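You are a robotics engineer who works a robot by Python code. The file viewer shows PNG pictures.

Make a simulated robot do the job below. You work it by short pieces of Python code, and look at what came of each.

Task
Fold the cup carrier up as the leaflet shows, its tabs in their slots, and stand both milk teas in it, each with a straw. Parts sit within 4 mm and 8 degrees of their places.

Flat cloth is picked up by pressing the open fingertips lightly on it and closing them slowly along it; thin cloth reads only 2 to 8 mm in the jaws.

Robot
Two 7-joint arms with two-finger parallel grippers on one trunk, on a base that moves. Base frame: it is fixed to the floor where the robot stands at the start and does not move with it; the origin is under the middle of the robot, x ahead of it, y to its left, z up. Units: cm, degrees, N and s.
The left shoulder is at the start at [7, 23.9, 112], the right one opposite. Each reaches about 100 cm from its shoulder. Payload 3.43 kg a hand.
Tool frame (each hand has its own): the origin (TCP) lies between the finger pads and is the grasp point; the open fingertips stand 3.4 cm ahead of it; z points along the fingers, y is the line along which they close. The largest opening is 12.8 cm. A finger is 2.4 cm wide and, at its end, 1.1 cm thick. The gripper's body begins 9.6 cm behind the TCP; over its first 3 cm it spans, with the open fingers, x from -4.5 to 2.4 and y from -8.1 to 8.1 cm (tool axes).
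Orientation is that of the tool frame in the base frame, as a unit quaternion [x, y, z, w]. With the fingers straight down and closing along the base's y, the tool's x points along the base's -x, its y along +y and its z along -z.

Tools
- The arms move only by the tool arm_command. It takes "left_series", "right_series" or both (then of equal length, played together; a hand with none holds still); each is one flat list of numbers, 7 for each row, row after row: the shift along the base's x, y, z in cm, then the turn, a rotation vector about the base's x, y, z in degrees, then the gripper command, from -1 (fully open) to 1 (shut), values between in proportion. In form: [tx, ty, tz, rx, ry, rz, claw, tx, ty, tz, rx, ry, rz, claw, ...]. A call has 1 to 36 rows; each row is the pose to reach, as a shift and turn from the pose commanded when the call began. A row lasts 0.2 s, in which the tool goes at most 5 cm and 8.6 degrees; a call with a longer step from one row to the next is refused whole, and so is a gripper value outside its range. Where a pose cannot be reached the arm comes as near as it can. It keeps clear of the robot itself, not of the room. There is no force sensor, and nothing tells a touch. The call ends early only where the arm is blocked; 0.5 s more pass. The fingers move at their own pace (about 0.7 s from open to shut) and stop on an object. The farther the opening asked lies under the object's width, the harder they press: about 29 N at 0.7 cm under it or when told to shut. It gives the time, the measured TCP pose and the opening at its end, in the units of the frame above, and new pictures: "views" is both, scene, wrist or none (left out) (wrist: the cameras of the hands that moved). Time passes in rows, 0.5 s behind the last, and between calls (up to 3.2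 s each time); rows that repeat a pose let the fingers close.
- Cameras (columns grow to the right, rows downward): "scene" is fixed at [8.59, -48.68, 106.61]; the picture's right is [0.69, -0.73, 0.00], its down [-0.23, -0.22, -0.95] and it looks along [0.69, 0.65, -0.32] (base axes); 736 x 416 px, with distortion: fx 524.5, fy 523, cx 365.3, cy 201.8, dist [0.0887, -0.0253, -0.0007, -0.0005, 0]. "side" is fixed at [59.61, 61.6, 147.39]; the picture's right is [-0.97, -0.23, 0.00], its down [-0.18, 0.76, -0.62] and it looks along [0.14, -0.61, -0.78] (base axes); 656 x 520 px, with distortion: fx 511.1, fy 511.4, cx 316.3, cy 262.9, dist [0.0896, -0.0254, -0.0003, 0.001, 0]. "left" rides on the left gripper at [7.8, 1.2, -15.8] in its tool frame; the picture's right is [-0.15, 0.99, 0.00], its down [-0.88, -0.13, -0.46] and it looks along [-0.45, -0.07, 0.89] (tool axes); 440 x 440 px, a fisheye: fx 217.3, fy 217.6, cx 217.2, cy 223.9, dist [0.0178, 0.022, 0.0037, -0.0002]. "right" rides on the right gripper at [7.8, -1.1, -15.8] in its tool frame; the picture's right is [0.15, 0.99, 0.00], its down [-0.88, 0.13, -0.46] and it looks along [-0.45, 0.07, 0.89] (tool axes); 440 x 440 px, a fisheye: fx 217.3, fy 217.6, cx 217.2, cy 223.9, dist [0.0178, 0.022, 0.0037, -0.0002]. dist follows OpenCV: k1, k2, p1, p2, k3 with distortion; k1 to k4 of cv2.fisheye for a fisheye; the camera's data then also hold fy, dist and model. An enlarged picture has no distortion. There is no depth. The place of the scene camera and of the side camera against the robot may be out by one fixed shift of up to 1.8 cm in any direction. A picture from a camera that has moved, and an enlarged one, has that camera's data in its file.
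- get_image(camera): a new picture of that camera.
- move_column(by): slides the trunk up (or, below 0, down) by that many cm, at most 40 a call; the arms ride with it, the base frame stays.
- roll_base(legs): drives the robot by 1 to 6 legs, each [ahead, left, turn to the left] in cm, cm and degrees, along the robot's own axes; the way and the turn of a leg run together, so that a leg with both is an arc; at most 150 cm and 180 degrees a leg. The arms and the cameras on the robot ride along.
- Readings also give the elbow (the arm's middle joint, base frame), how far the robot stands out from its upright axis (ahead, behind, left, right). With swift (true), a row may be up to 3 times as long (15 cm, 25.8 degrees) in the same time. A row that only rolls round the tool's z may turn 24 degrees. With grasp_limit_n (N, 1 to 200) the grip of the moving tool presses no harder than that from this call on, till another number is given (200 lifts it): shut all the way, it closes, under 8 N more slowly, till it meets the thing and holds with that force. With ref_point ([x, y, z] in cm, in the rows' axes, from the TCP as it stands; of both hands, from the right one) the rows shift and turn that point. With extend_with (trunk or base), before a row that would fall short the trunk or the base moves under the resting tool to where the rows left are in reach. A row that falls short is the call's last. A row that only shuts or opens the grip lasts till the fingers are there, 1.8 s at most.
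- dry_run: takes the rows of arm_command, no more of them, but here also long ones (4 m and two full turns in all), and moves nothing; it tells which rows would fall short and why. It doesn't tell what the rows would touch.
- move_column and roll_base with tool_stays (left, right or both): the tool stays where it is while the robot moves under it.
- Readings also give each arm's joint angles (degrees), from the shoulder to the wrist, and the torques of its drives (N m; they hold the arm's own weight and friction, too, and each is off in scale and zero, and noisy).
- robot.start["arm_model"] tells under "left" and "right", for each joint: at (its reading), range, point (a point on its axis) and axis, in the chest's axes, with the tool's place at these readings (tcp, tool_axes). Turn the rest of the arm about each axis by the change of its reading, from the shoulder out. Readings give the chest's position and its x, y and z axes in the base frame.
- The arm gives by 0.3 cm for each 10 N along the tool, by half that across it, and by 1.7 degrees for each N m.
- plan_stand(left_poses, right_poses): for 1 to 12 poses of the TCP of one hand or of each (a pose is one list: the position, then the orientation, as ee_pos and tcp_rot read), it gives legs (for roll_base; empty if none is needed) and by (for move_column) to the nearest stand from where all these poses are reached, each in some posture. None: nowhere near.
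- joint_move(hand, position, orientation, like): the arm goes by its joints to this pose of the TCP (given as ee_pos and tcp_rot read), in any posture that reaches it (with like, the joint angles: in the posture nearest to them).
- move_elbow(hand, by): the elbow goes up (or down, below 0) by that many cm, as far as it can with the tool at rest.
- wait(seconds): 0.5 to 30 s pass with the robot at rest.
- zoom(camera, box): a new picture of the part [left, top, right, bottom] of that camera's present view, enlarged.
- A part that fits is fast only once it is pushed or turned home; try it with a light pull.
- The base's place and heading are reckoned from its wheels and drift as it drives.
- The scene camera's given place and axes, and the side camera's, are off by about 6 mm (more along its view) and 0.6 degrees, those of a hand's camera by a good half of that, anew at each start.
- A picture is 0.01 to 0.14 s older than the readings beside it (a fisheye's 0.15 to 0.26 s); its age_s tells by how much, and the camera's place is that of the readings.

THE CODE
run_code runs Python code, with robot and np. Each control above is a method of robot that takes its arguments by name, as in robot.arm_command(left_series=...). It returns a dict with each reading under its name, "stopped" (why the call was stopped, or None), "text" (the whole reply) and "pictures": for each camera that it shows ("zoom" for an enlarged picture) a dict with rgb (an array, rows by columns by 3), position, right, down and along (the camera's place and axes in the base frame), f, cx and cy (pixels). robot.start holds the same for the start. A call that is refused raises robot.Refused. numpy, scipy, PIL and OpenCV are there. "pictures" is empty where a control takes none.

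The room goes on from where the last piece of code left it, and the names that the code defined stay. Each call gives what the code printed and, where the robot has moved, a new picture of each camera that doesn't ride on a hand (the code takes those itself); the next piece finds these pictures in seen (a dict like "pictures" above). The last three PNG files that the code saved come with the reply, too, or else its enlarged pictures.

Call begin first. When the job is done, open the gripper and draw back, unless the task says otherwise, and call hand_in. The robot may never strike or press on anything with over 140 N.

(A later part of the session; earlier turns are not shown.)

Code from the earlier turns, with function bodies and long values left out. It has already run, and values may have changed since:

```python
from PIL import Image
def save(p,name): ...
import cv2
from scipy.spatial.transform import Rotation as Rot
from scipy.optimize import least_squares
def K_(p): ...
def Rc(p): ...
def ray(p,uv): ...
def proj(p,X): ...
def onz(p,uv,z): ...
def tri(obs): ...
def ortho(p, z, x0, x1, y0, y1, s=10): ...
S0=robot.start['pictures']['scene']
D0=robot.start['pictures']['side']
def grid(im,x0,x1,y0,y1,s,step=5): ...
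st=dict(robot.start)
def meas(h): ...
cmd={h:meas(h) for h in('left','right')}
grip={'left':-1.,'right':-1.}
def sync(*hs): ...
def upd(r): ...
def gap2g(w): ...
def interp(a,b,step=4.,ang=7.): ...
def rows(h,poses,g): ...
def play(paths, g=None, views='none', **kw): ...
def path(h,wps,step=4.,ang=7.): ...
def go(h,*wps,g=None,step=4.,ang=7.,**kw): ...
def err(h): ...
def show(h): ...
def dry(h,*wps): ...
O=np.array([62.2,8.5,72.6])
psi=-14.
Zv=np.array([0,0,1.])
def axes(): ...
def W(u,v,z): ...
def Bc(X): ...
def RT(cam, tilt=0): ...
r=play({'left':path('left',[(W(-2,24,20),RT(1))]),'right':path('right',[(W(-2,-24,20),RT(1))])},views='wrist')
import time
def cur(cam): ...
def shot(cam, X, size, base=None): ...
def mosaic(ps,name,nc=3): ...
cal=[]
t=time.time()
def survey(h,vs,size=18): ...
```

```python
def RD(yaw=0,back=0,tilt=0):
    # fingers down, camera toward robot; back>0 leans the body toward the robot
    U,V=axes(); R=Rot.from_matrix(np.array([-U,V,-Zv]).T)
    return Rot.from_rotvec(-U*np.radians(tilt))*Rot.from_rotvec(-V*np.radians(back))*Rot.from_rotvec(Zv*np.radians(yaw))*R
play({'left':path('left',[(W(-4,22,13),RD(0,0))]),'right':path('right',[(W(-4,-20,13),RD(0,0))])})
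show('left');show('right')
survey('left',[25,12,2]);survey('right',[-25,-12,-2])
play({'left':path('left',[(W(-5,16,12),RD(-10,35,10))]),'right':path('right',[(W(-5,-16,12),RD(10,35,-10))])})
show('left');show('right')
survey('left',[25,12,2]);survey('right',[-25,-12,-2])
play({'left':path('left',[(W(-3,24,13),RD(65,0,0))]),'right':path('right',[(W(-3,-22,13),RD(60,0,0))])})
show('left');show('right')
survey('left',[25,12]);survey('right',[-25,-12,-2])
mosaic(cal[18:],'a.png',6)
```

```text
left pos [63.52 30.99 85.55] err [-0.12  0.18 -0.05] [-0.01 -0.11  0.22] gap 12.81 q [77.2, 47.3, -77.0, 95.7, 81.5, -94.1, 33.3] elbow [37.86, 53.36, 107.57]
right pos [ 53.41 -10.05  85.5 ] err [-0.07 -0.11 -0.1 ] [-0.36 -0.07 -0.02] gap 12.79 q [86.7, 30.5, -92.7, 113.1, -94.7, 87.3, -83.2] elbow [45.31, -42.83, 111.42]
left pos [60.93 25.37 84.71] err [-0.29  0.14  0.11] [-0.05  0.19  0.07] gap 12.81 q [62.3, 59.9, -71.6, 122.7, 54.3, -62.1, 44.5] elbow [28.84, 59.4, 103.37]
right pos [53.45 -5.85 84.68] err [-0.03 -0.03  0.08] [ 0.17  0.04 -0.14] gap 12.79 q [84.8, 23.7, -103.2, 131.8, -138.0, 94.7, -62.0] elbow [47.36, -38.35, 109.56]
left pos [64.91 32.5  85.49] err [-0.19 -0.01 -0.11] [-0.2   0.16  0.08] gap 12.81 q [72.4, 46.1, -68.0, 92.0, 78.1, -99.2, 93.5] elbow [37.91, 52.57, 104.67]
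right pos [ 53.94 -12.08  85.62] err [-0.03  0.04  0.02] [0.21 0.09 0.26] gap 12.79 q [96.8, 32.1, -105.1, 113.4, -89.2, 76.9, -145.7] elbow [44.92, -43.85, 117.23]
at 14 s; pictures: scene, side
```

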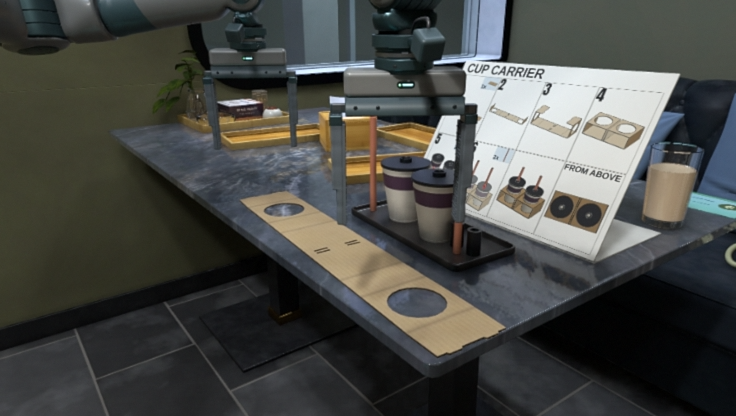

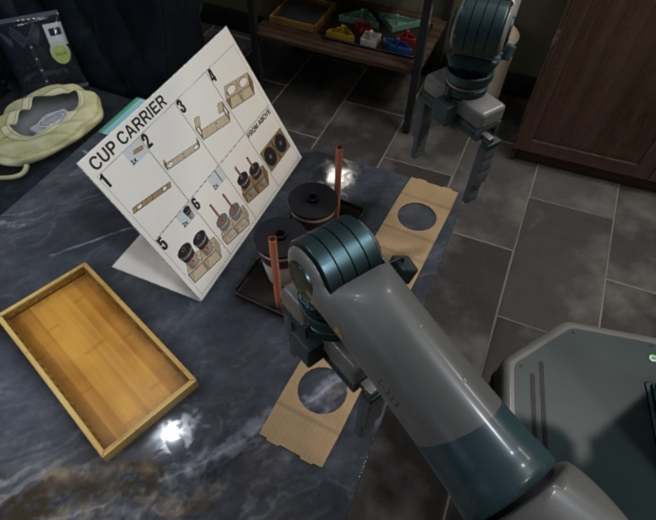

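```python
from scipy.ndimage import map_coordinates, gaussian_filter
CAMS=['left','right','scene','side']
corr={c:np.zeros(6) for c in CAMS}
def fix(p,c=None,e=None):
    c=corr[p['cam']] if c is None else c
    q=dict(p); M=Rc(p).T.astype(float); pos=np.array(p['position'],float)
    if 'tool' in p:
        R=p['tool'][1].as_matrix()
        pos=pos+R@c[:3]; M=Rot.from_rotvec(R@np.radians(c[3:])).as_matrix()@M
        if e is not None:
            dR=Rot.from_rotvec(np.radians(e[3:])).as_matrix(); t=p['tool'][0]
            pos=t+dR@(pos-t)+e[:3]; M=dR@M
    else:
        pos=pos+c[:3]; M=Rot.from_rotvec(np.radians(c[3:])).as_matrix()@M
    q['position']=pos; q['right'],q['down'],q['along']=M.T
    return q
dn=['w','L','vh','r','sa','sb','sc','sd']
dims=np.array([5.1,31.2,20.9,3.8,1.75,3.75,0.2,0.7])
def model(d):
    w,L,vh,r,sa,sb,sc,sd=d; P=[];N=[];T=[]
    for s in(1,-1):
        for v in np.linspace(-30,30,41): P.append((s*w,v));N.append((s,0));T.append(0)
        for u in(-4.6,-4.3,-1.2,-.6,0,.6,1.2,4.3,4.6): P.append((u,s*L));N.append((0,s));T.append(0)
        for a in np.arange(0,360,9)+4.5:
            a=np.radians(a);P.append((r*np.cos(a),s*vh+r*np.sin(a)));N.append((-np.cos(a),-np.sin(a)));T.append(0)
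        for t in(1,-1):
            for f in(.25,.5,.75):
                u=t*(sa+f*(sb-sa)); P.append((u,s*sc));N.append((0,s));T.append(1);P.append((u,s*sd));N.append((0,-s));T.append(1)
            for f in(.4,.6):
                v=s*(sc+f*(sd-sc)); P.append((t*sa,v));N.append((t,0));T.append(1);P.append((t*sb,v));N.append((-t,0));T.append(1)
    return np.array(P,float),np.array(N,float),np.array(T)
def toW(P,bp):
    a=np.radians(bp[3]); c,s=np.cos(a),np.sin(a)
    return np.c_[bp[0]+c*P[:,0]-s*P[:,1],bp[1]+s*P[:,0]+c*P[:,1],np.full(len(P),bp[2])]
def card(p):
    if 'card' not in p:
        I=p['rgb'].astype(float); p['card']=gaussian_filter(np.clip(I[...,0]-I[...,2],0,None),0.8)
    return p['card']
def edges(p,q,X,Xn,rng,thr=18):
    # X points, Xn points moved outward (off the card); rng in cm
    uv=proj(q,X); un=proj(q,Xn); 
    return uv,un
def findedges(p,q,P,N,bp,rng):
    X=toW(P,bp); uv=proj(q,X); ut=proj(q,toW(P+0.05*np.c_[-N[:,1],N[:,0]],bp))-uv; un=proj(q,toW(P+0.05*N,bp))-uv
    n=np.c_[ut[:,1],-ut[:,0]]; n/=np.linalg.norm(n,axis=1)[:,None]; sc=(n*un).sum(1)/0.05; n*=np.sign(sc)[:,None]; sc=abs(sc)
    C=card(p);H,Wd=C.shape;out=[]
    front=(X-q['position'])@q['along']>3
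    for i in range(len(P)):
        if not(front[i] and 6<uv[i,0]<Wd-6 and 6<uv[i,1]<H-6): continue
        m=max(2.5,rng[i]*sc[i]); t=np.arange(-m-2,m+2.01,0.25); xy=uv[i]+t[:,None]*n[i]
        f=map_coordinates(C,[xy[:,1],xy[:,0]],order=1,mode='nearest'); g=f[:-16]-f[16:]; k=np.argmax(g)
        if g[k]<20 or k in(0,len(g)-1): continue
        seg=f[k:k+17]; wt=np.clip(seg[:-1]-seg[1:],0,None)**2; tt=(wt*(t[k:k+16]+.125)).sum()/wt.sum()
        out.append((i,*(uv[i]+tt*n[i]),*n[i]))
    return np.array(out).reshape(-1,5)
keys=[]
for p in cal:
    if 'tool' in p:
        k=(p['cam'],tuple(p['tool'][0]))
        if k not in keys: keys.append(k)
        p['pk']=keys.index(k)
def unpack(x): return x[:4],x[4:12],{c:x[12+6*i:18+6*i] for i,c in enumerate(CAMS)},x[36:].reshape(-1,6)
x=np.r_[62.2,8.6,72.6,-14,dims,np.zeros(24),np.zeros(6*len(keys))]
def qq(p,x):
    bp,d,cs,es=unpack(x); return fix(p,cs[p['cam']],es[p['pk']] if 'pk' in p else None)
def res(x,E):
    bp,d,cs,es=unpack(x); P,N,T=model(d); X=toW(P,bp); r=[]
    for p,e in zip(cal,E):
        if len(e): r.append(((proj(qq(p,x),X[e[:,0].astype(int)])-e[:,1:3])*e[:,3:5]).sum(1)/1.5)
    for c in CAMS: r.append(cs[c]/([.25]*3+[.3]*3 if c in('left','right') else [1.]*3+[.6]*3))
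    r.append((es/([.04]*3+[.1]*3)).ravel()); r.append((d-dims)/.5)
    return np.concatenate(r)
t=time.time()
for it,(r0,r1) in enumerate([(1.6,0),(0.9,0),(0.4,0.22),(0.2,0.2)]):
    bp,d,cs,es=unpack(x); P,N,T=model(d)
    E=[findedges(p,qq(p,x),P,N,bp,np.where(T==0,r0,r1)) for p in cal]
    if r1==0: E=[e[T[e[:,0].astype(int)]==0] for e in E]
    ne=sum(map(len,E))
    def loss(z):
        o=np.vstack([z,np.ones_like(z),np.zeros_like(z)]); a=1+z[:ne]
        o[0,:ne]=2*(np.sqrt(a)-1);o[1,:ne]=a**-.5;o[2,:ne]=-.5*a**-1.5; return o
    s=least_squares(res,x,args=(E,),loss=loss,max_nfev=12); x=s.x
    print(it,ne,np.median(abs(s.fun[:ne]))*1.5,time.time()-t)
bp,d,cs,es=unpack(x); print(bp,dict(zip(dn,d.round(2))));print(cs);print(es)
```

```text
0 1376 1.049834895654083 3.4921822547912598
1 1726 0.2679411383656337 6.947861909866333
2 2269 0.23802206392532205 10.331578731536865
3 2359 0.23149693557691375 12.883497953414917
[ 61.73   7.57  70.24 -13.99] {'w': np.float64(5.44), 'L': np.float64(31.54), 'vh': np.float64(21.09), 'r': np.float64(3.89), 'sa': np.float64(1.64), 'sb': np.float64(4.0), 'sc': np.float64(0.24), 'sd': np.float64(0.67)}
{'left': array([ 0.07, -0.15, -0.03, -0.39,  0.21,  0.47]), 'right': array([ 0.05, -0.15, -0.26,  0.02,  0.25, -0.24]), 'scene': array([-0.19, -1.43, -1.37, -0.17,  0.78,  0.27]), 'side': array([-0.03, -0.08, -0.8 ,  0.47, -0.  ,  0.13])}
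[[-0.   -0.02 -0.03  0.06  0.01  0.33]
 [ 0.01 -0.01  0.02 -0.01 -0.03  0.04]
 [-0.06 -0.03  0.11 -0.04  0.1   0.3 ]
 [-0.02 -0.02  0.01 -0.25  0.1   0.06]
 [-0.02  0.04 -0.   -0.04  0.03 -0.45]
 [-0.02  0.06  0.04  0.13  0.01  0.03]
 [ 0.01  0.1  -0.05 -0.01  0.23  0.38]
 [ 0.02 -0.   -0.01  0.05  0.16 -0.03]
 [ 0.06 -0.08 -0.04  0.11 -0.16 -0.61]
 [ 0.03 -0.03 -0.06 -0.14 -0.01 -0.03]]
at 14 s; pictures: none, as the robot has not moved
```

```python
def over(p,q,X,col=(255,0,0),im=None):
    im=p['rgb'].copy() if im is None else im
    for u,v in proj(q,X):
        if abs(u)<2000 and abs(v)<2000: cv2.circle(im,(int(round(u)),int(round(v))),1,col,-1)
    return im
P,N,T=model(d);X=toW(P,bp)
k=0
for i,e in enumerate(E):
    print(i,cal[i]['cam'],len(e),round(float(np.median(abs(s.fun[k:k+len(e)])))*1.5,2) if len(e) else None,end=' | ');k+=len(e)
mosaic([over(cal[i],qq(cal[i],x),X) for i in(0,3,18,22,25,28)],'a.png',3)
mosaic([over(cal[i],qq(cal[i],x),X) for i in(6,8,10,11)],'b.png',2)
```

```text
0 left 69 0.21 | 1 left 89 0.2 | 2 left 57 0.21 | 3 right 70 0.08 | 4 right 66 0.13 | 5 right 66 0.07 | 6 scene 65 0.32 | 7 scene 92 0.27 | 8 scene 74 0.23 | 9 side 70 0.19 | 10 side 5 0.27 | 11 side 59 0.21 | 12 left 72 0.31 | 13 left 103 0.31 | 14 left 85 0.17 | 15 right 74 0.47 | 16 right 83 0.17 | 17 right 68 0.14 | 18 left 69 0.48 | 19 left 64 0.47 | 20 left 66 0.32 | 21 right 66 0.17 | 22 right 61 0.15 | 23 right 56 0.16 | 24 left 55 0.27 | 25 left 70 0.37 | 26 left 64 0.24 | 27 right 66 0.26 | 28 right 63 0.41 | 29 right 75 0.39 | 30 left 66 0.46 | 31 left 78 0.38 | 32 right 73 0.17 | 33 right 65 0.28 | 34 right 35 0.12 |
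at 14 s; pictures: a.png, b.png
```

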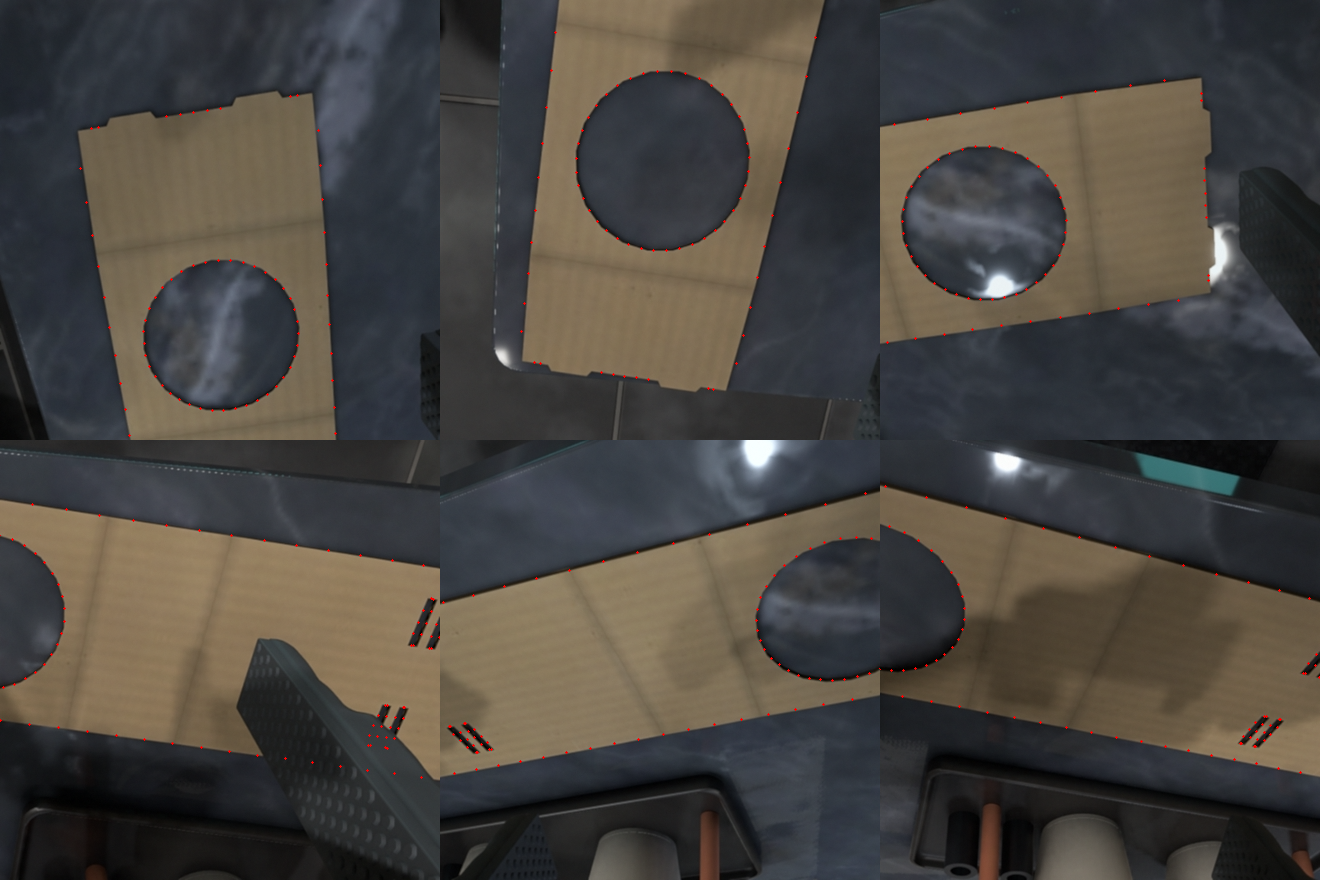

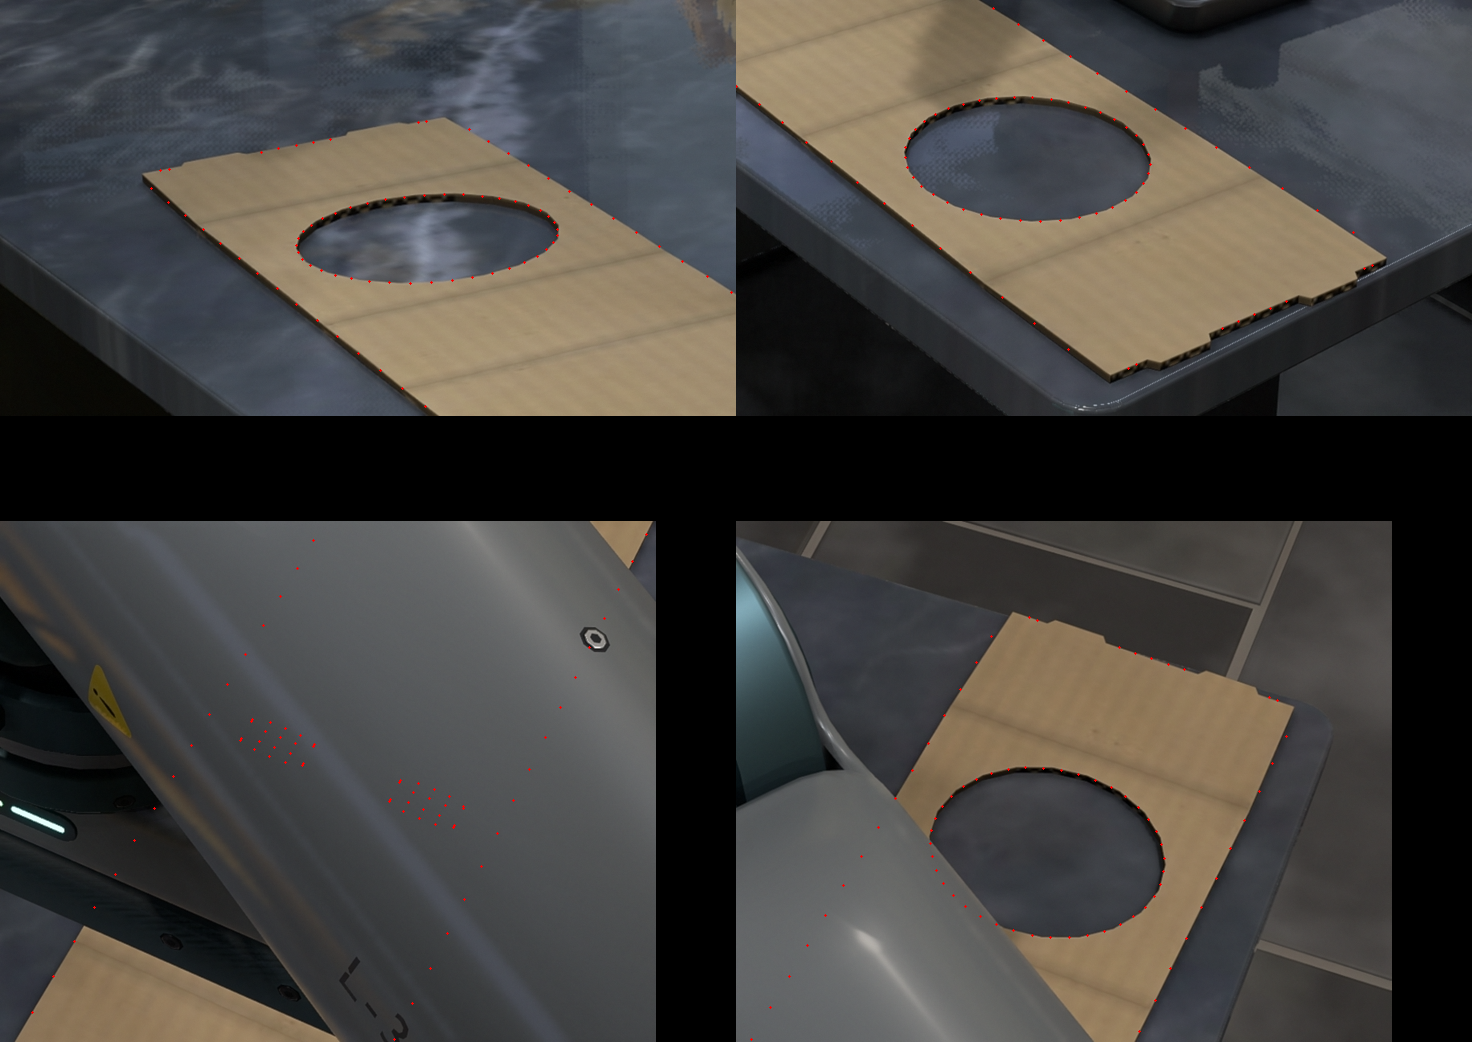

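```python
O=bp[:3].copy(); psi=float(bp[3]); 
for c in CAMS: corr[c]=cs[c].copy()
def borth(q,v0,v1,u0=-6.5,u1=6.5,z=0,s=40):
    vs=np.arange(v1,v0,-1/s); us=np.arange(u1,u0,-1/s); Vv,Uu=np.meshgrid(vs,us); U,V=axes()
    X=O+Uu.reshape(-1,1)*U+Vv.reshape(-1,1)*V+z*Zv
    uv=proj(q,X).astype(np.float32)
    return cv2.remap(q['rgb'],uv[:,0].reshape(Uu.shape),uv[:,1].reshape(Uu.shape),cv2.INTER_CUBIC)
def crease(q,v0,v1,us):
    im=borth(q,v0,v1,*us,s=40).astype(float).mean(2).mean(0); f=gaussian_filter(im,3)-gaussian_filter(im,16)
    return round(v1-np.argmin(f[10:-10])/40-.25,2)
for i in range(len(cal)):
    q=qq(cal[i],x); out=[]
    for v in(-26.2,-16.2,-10.7,10.7,16.2,26.2):
        uv=proj(q,[W(-4,v-1,0),W(4,v+1,0),W(4,v-1,0),W(-4,v+1,0)]); H,Wd=q['rgb'].shape[:2]
        if (uv>0).all() and (uv[:,0]<Wd).all() and (uv[:,1]<H).all(): out.append(crease(q,v-.9,v+.9,(-4,4)))
    print(i,q['cam'],[float(o) for o in out],end='; ')
a=grid(borth(qq(cal[18],x),19,34),-6.5,6.5,19,34,40,1); b=grid(borth(qq(cal[21],x),-34,-19),-6.5,6.5,-34,-19,40,1)
c=grid(borth(qq(cal[5],x),-7.5,7.5),-6.5,6.5,-7.5,7.5,40,1)
mosaic([a,b,c],'a.png',3)
for i,sg in((18,1),(21,-1),(0,1),(3,-1)):
    q=qq(cal[i],x); im=borth(q,-34,34,s=40).astype(float); C=im[...,0]-im[...,2]
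    print()
    for v in(18,22,25,27,28,29,30,31):
        col=C[:,int((34-sg*v)*40)-4:int((34-sg*v)*40)+4].mean(1); k=np.where(col>np.percentile(col,90)*.5)[0]
        if len(k): print(sg*v,round(6.5-k[0]/40,2),round(6.5-k[-1]/40,2),end=' | ')
```

```text
0 left [26.1]; 1 left [10.45, 16.08]; 2 left [-10.8]; 3 right [-26.1, -16.1]; 4 right [-16.08, -10.42]; 5 right []; 6 scene [10.48, 16.08, 26.12]; 7 scene [-10.45, 10.48, 16.1]; 8 scene [-26.08, -16.08]; 9 side [26.1]; 10 side []; 11 side [-26.08, -16.1]; 12 left [16.1, 26.1]; 13 left [10.5, 16.1]; 14 left [-26.1, -16.1, -10.45]; 15 right [-26.1, -16.12]; 16 right [-16.1, -10.48]; 17 right [-10.48]; 18 left [26.1]; 19 left [10.4, 16.05]; 20 left []; 21 right [-26.08]; 22 right [-16.1, -10.45]; 23 right [10.5]; 24 left [26.1]; 25 left [10.48, 16.08]; 26 left []; 27 right [-26.08]; 28 right [-16.08, -10.42]; 29 right []; 30 left [26.12]; 31 left [10.45, 16.08]; 32 right [-26.1, -16.08]; 33 right [-16.05, -10.4]; 34 right [11.35, 16.55]; 
18 5.42 -5.45 | 22 5.42 -5.45 | 25 5.4 -5.45 | 27 5.38 -5.43 | 28 5.32 -5.4 | 29 5.3 -5.38 | 30 5.25 -5.32 | 31 5.22 -5.3 | 
-18 5.42 -5.43 | -22 5.42 -5.43 | -25 5.4 -5.43 | -27 5.4 -5.4 | -28 5.35 -5.35 | -29 5.32 -5.3 | -30 5.3 -5.28 | -31 -0.25 -5.22 | 
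18 5.4 -5.43 | 22 5.42 -5.43 | 25 5.42 -5.4 | 27 5.38 -5.38 | 28 5.35 -5.32 | 29 5.32 -5.3 | 30 5.28 -5.28 | 31 5.25 -5.22 | 
-18 5.42 -5.43 | -22 5.42 -5.43 | -25 5.42 -5.43 | -27 5.38 -5.38 | -28 5.35 -5.35 | -29 5.3 -5.3 | -30 5.28 -5.28 | -31 5.22 -5.22 |
at 14 s; pictures: a.png
```

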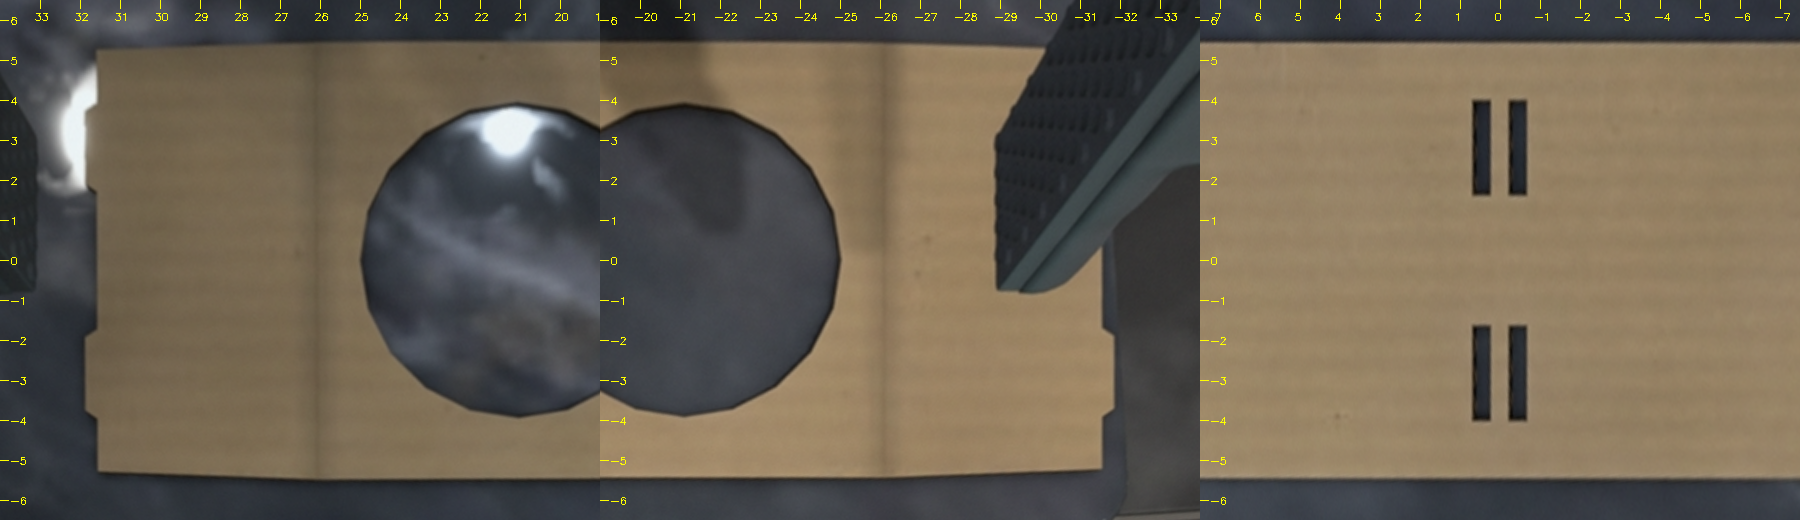

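```python
H3,H2,H1=10.45,16.08,26.1
def settle(h,p,R,tol=0.06,n=2):
    # trims the command till the reading matches; the wanted pose is then taken as commanded
    for i in range(n):
        e,er=meas(h)[0]-p,np.degrees((meas(h)[1]*R.inv()).as_rotvec())
        if np.linalg.norm(e)<tol and np.linalg.norm(er)<0.3: break
        play({h:[(cmd[h][0]-e,Rot.from_rotvec(-np.radians(er))*cmd[h][1])]})
        cmd[h]=(np.array(p,float),R)
play({'left':path('left',[(W(0,28.9,10),RT(1))]),'right':path('right',[(W(0,-28.6,10),RT(1))])})
play({'left':path('left',[(W(0,28.9,4.6),RT(1))],2),'right':path('right',[(W(0,-28.6,4.6),RT(1))],2)})
show('left');show('right')
for h in('left','right'): settle(h,*cmd[h]); show(h)
a=cur('left');b=cur('right')
mosaic([over(a,fix(a),X),over(b,fix(b),X)],'a.png')
mosaic([shot('scene',W(0,28.9,1),10),shot('scene',W(0,-28.6,1),10)],'b.png',2)
```

```text
left pos [68.69 35.72 74.88] err [-0.03  0.1   0.04] [ 0.16 -0.02 -0.23] gap 12.81 q [71.1, 44.0, -79.8, 78.0, 77.1, -84.0, -70.6] elbow [38.71, 51.44, 103.08]
right pos [ 54.85 -20.14  75.09] err [0.03 0.04 0.25] [ 0.11  0.23 -0.23] gap 12.79 q [87.5, 40.1, -109.8, 110.0, -99.4, 70.6, -4.1] elbow [41.67, -49.25, 110.51]
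left pos [68.74 35.61 74.92] err [ 0.02 -0.01  0.08] [-0.27 -0.21 -0.14] gap 12.81 q [71.1, 43.8, -79.6, 77.6, 77.3, -83.8, -70.9] elbow [38.51, 51.3, 103.01]
right pos [ 54.9  -20.24  74.82] err [ 0.08 -0.06 -0.02] [ 0.05 -0.25 -0.14] gap 12.79 q [87.4, 40.3, -109.9, 110.3, -100.3, 70.2, -3.7] elbow [41.47, -49.03, 110.19]
at 23 s; pictures: scene, side, a.png, b.png
```

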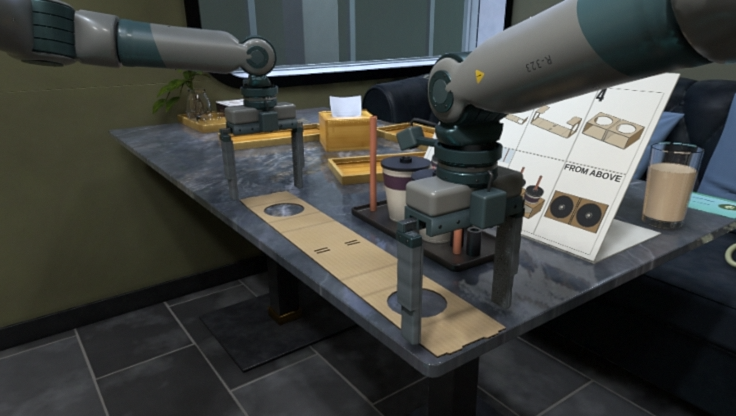

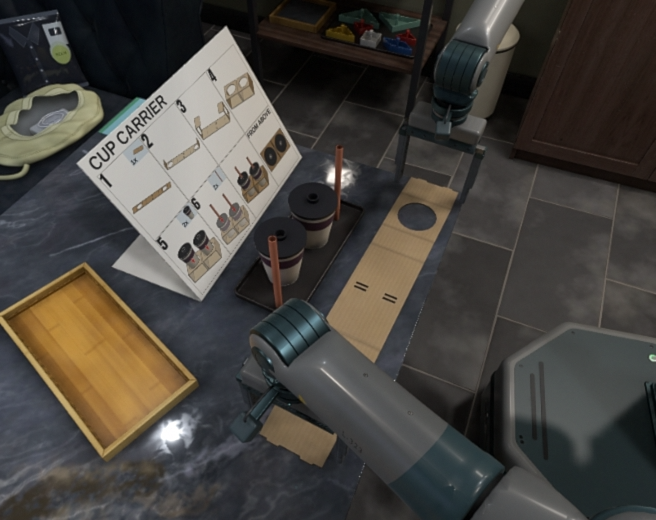

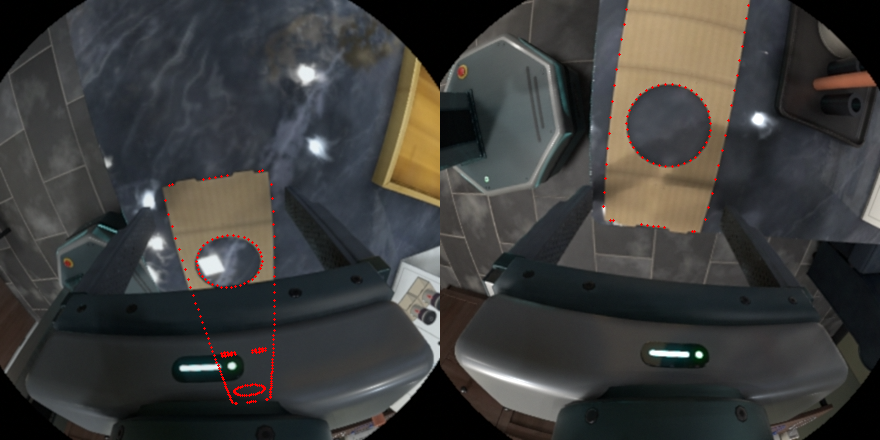

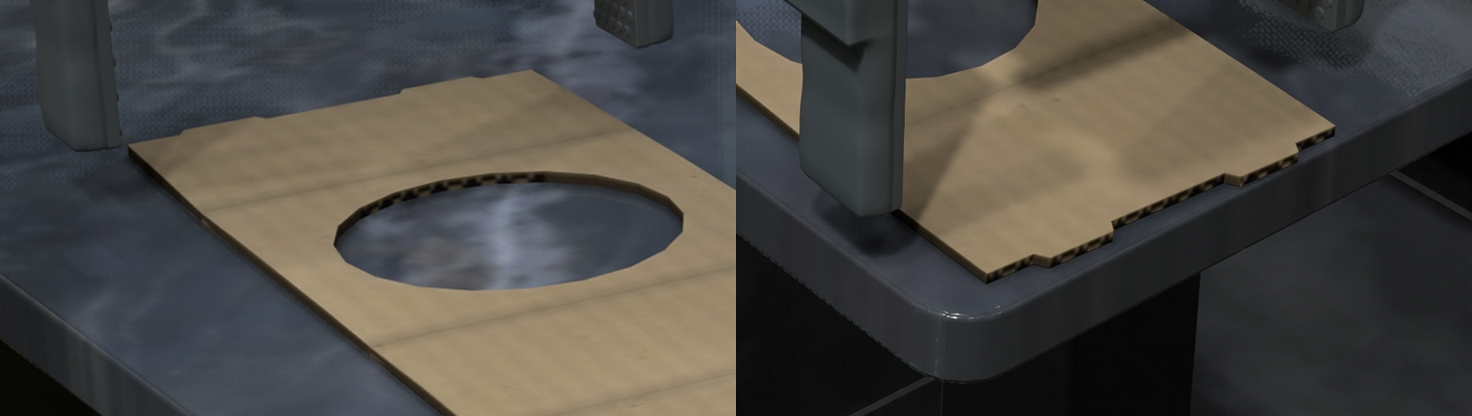

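```python
done={'left':False,'right':False}; vv={'left':28.9,'right':-28.6}
for z in np.arange(3.8,2.5,-0.13):
    ps={h:[(W(0,vv[h],z),RT(1))] for h in done if not done[h]}
    if not ps: break
    play(ps)
    print(round(z,2),end=' ')
    for h in ps:
        e=err(h); print(h,round(Bc(meas(h)[0])[2],2),e[0],e[1],st[h+'_joint torques'][:4],end=' ')
        if e[0][2]>0.24: done[h]=True
    print()
mosaic([shot('scene',W(-5,28.9,0),8),shot('scene',W(-5,-28.6,0),8)],'b.png',2)
```

```text
3.8 left 3.89 [ 0.   -0.01  0.09] [-0.27 -0.21 -0.14] [24.53, 2.93, 8.89, 0.88] right 3.75 [ 0.08 -0.12 -0.05] [ 0.05 -0.25 -0.14] [22.77, 1.43, 6.24, 0.95] 
3.67 left 3.87 [ 0.07 -0.04  0.2 ] [-0.27 -0.21 -0.14] [24.38, 2.8, 9.72, 0.58] right 3.68 [-0.03 -0.13  0.01] [ 0.05 -0.25 -0.14] [22.48, 1.05, 6.54, 1.32] 
3.54 left 3.77 [ 0.12 -0.05  0.23] [-0.27 -0.21 -0.14] [23.82, 3.2, 10.16, 1.08] right 3.45 [-0.05 -0.17 -0.09] [ 0.05 -0.25 -0.14] [22.26, 0.77, 6.22, 0.61] 
3.41 left 3.51 [ 0.16 -0.05  0.1 ] [-0.27 -0.21 -0.14] [24.06, 3.19, 9.09, 0.22] right 3.28 [ 0.13 -0.02 -0.13] [ 0.05 -0.25 -0.07] [22.71, 2.27, 5.98, 0.64] 
3.28 left 3.49 [ 0.06 -0.09  0.21] [-0.27 -0.21 -0.14] [24.05, 3.84, 9.65, 0.82] right 3.21 [-0.03 -0.1  -0.07] [ 0.12 -0.34 -0.23] [22.48, 0.52, 6.75, 0.64] 
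3.15 left 3.3 [ 0.08 -0.17  0.15] [-0.27 -0.21 -0.14] [24.53, 2.59, 9.17, 0.93] right 3.18 [-0.02 -0.1   0.03] [ 0.    0.   -0.23] [20.07, 1.1, 5.79, -0.15] 
3.02 left 3.2 [ 0.11 -0.08  0.18] [-0.18 -0.14 -0.07] [25.36, 2.62, 9.48, 0.37] right 3.18 [-0.02 -0.1   0.16] [ 0.    0.   -0.23] [19.64, 0.24, 4.66, 1.87] 
2.89 left 3.2 [ 0.14 -0.08  0.31] [-0.27 -0.21 -0.14] [23.63, 2.19, 8.58, 0.99] right 3.18 [-0.02 -0.1   0.29] [ 0.    0.   -0.23] [17.83, 0.34, 3.86, 1.81]
at 28 s; pictures: scene, side, b.png
```

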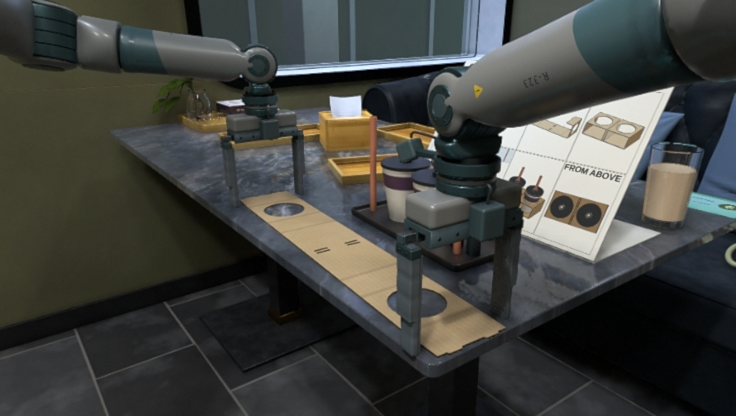

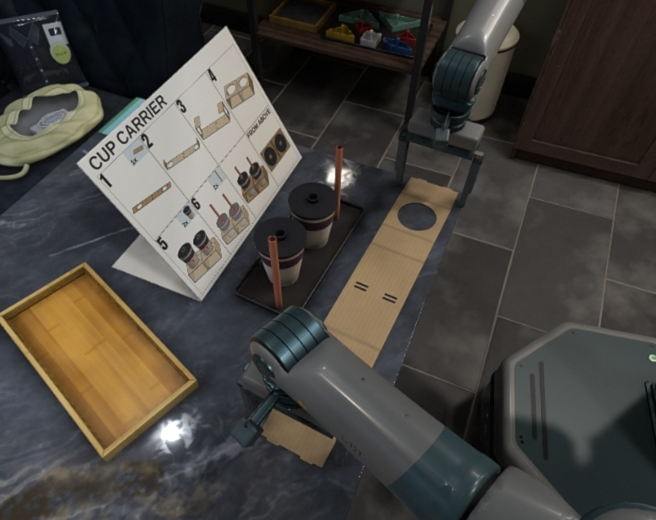

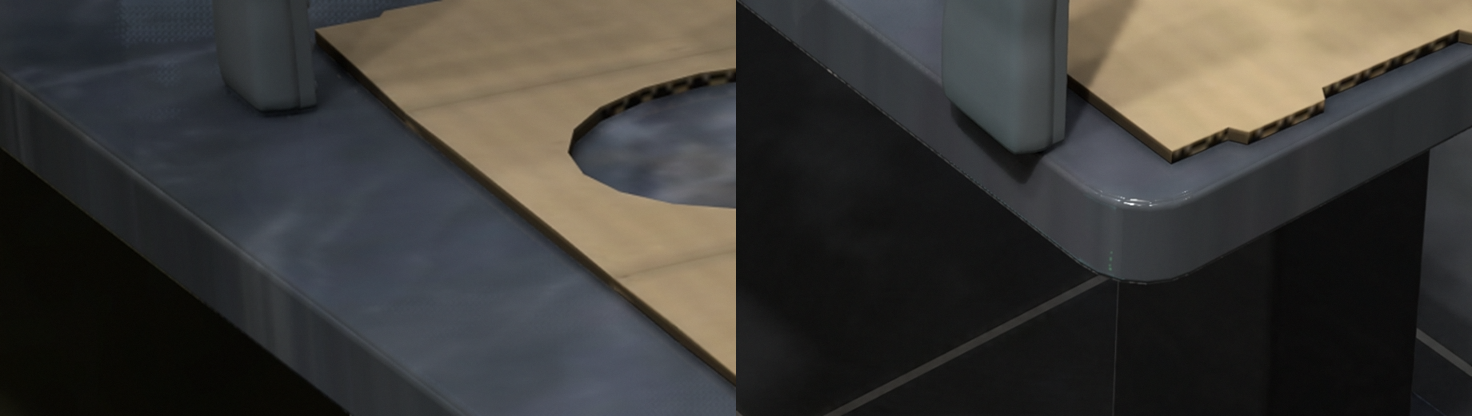

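```python
def arc(h,piv,deg,step=4.,start=None):
    U,V=axes(); p0,R0_=start or cmd[h]; n=max(1,int(np.ceil(abs(deg)/step))); out=[]
    for k in range(1,n+1):
        Q=Rot.from_rotvec(U*np.radians(deg*k/n)); out.append((piv+Q.apply(p0-piv),Q*R0_))
    return out
def hold(h,g,n=3,**kw): return play({h:[cmd[h]]*n},g=g,**kw)
play({'left':[(W(-.05,28.9,3.03),RT(1))],'right':[(W(0,-28.6,3.6),RT(1))]})
hold('left',gap2g(11.6),2,grasp_limit_n=18)
hold('left',1,4,grasp_limit_n=18); show('left')
a=shot('scene',W(0,27,1),10)
play({'left':arc('left',W(0,H1,-.15),25,3)}); show('left')
mosaic([a,shot('scene',W(0,27,1),10),shot('left',W(0,27,1),16)],'b.png',2)
```

```text
left pos [68.82 35.49 73.48] err [ 0.15 -0.14  0.21] [-0.3   0.2  -0.14] gap 10.56 q [69.9, 43.1, -79.7, 76.2, 76.8, -82.9, -71.5] elbow [38.64, 50.65, 102.08]
left pos [68.39 33.93 74.35] err [ 0.11 -0.14  0.2 ] [-0.32  0.1   0.19] gap 10.53 q [73.3, 37.2, -89.1, 85.4, 57.3, -94.3, -53.6] elbow [41.49, 47.19, 102.93]
at 33 s; pictures: scene, side, b.png
```

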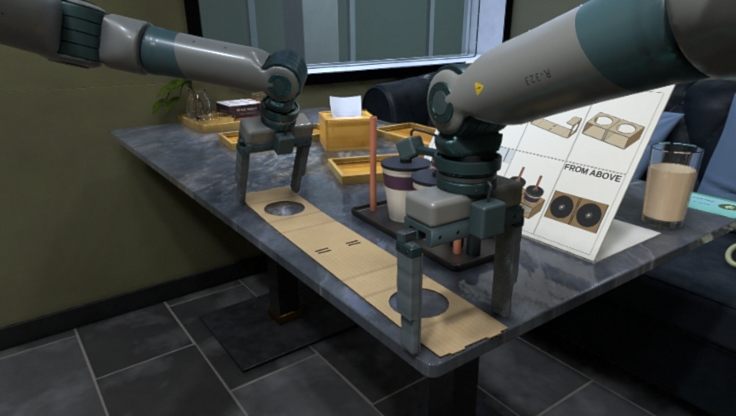

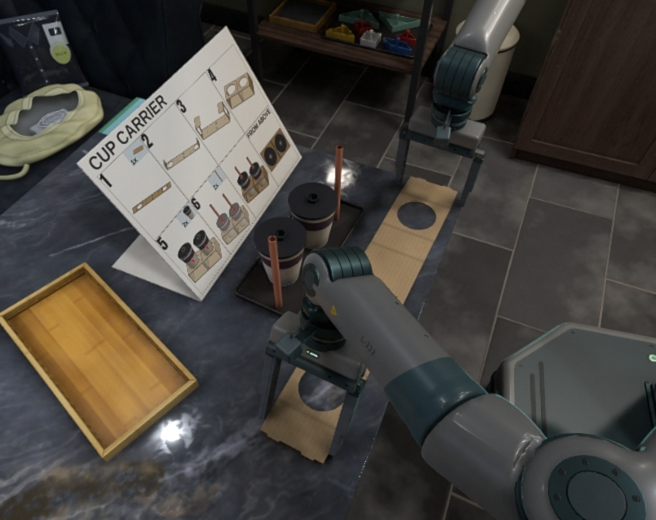

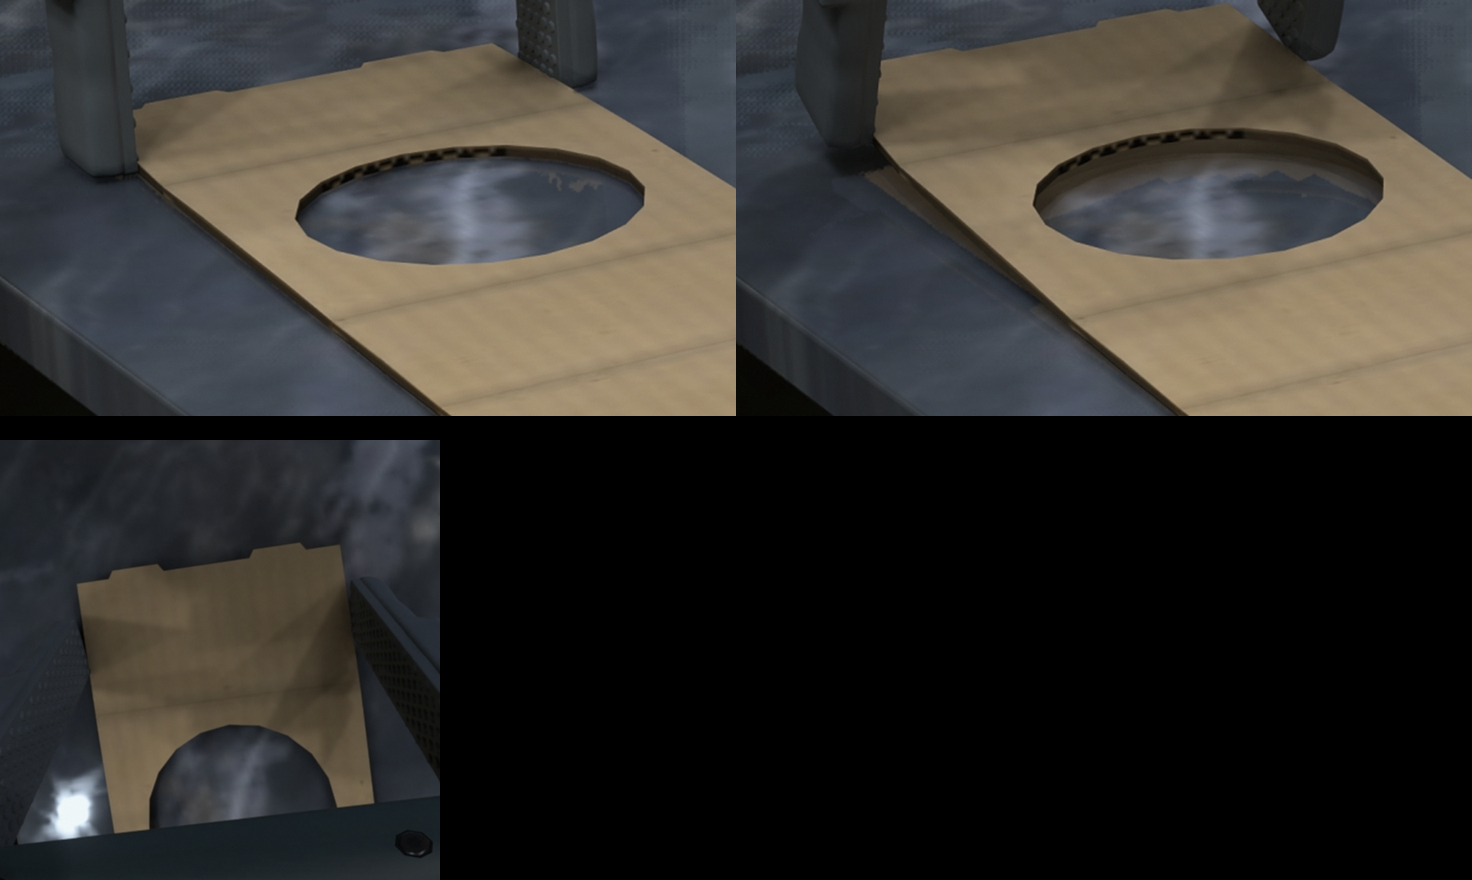

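```python
play({'left':arc('left',W(0,H1,-.15),-25,4)})
hold('left',gap2g(12.4),3)
go('left',(W(0,30.3,4.0),RT(1)))
def tipz(tilt): 
    t=np.radians(abs(tilt)); return 3.45*np.cos(t)+1.1*np.sin(t)
def tippose(u,v,z,cam,tilt):
    # TCP pose that puts the middle of the fingertip end at (u,v,z)
    R=RT(cam,tilt); return W(u,v,z)-3.45*R.apply([0,0,1]),R
def presspose(u,v,z,cam,tilt):
    # lowest fingertip edge at (u,v,z)
    t=np.radians(tilt); return tippose(u,v-1.1*np.sign(t)*np.cos(t),z+1.1*abs(np.sin(t)),cam,tilt)
wp=[(W(-2,-28,12),RT(1)),(W(-3,-5,12),RT(1,-35)),presspose(0,20,4,1,-45)]
print(dry('right',*wp,presspose(0,20,0,1,-45)))
go('right',wp[0]); go('right',*wp[1:],g=gap2g(7.6)); show('right')
a=cur('left');b=cur('right')
mosaic([over(a,fix(a),X),over(b,fix(b),X)],'a.png')
a=shot('scene',W(0,24,1),12); save({'rgb':over(a,fix(a),X)},'b.png')
```

```text
every row is in reach
right pos [66.18 25.19 77.42] err [ 0.01 -0.18 -0.03] [0.17 0.01 0.11] gap 7.63 q [71.3, 1.1, -91.0, 70.3, -100.9, 37.5, -9.1] elbow [47.92, -21.63, 99.57]
at 42 s; pictures: scene, side, a.png, b.png
```

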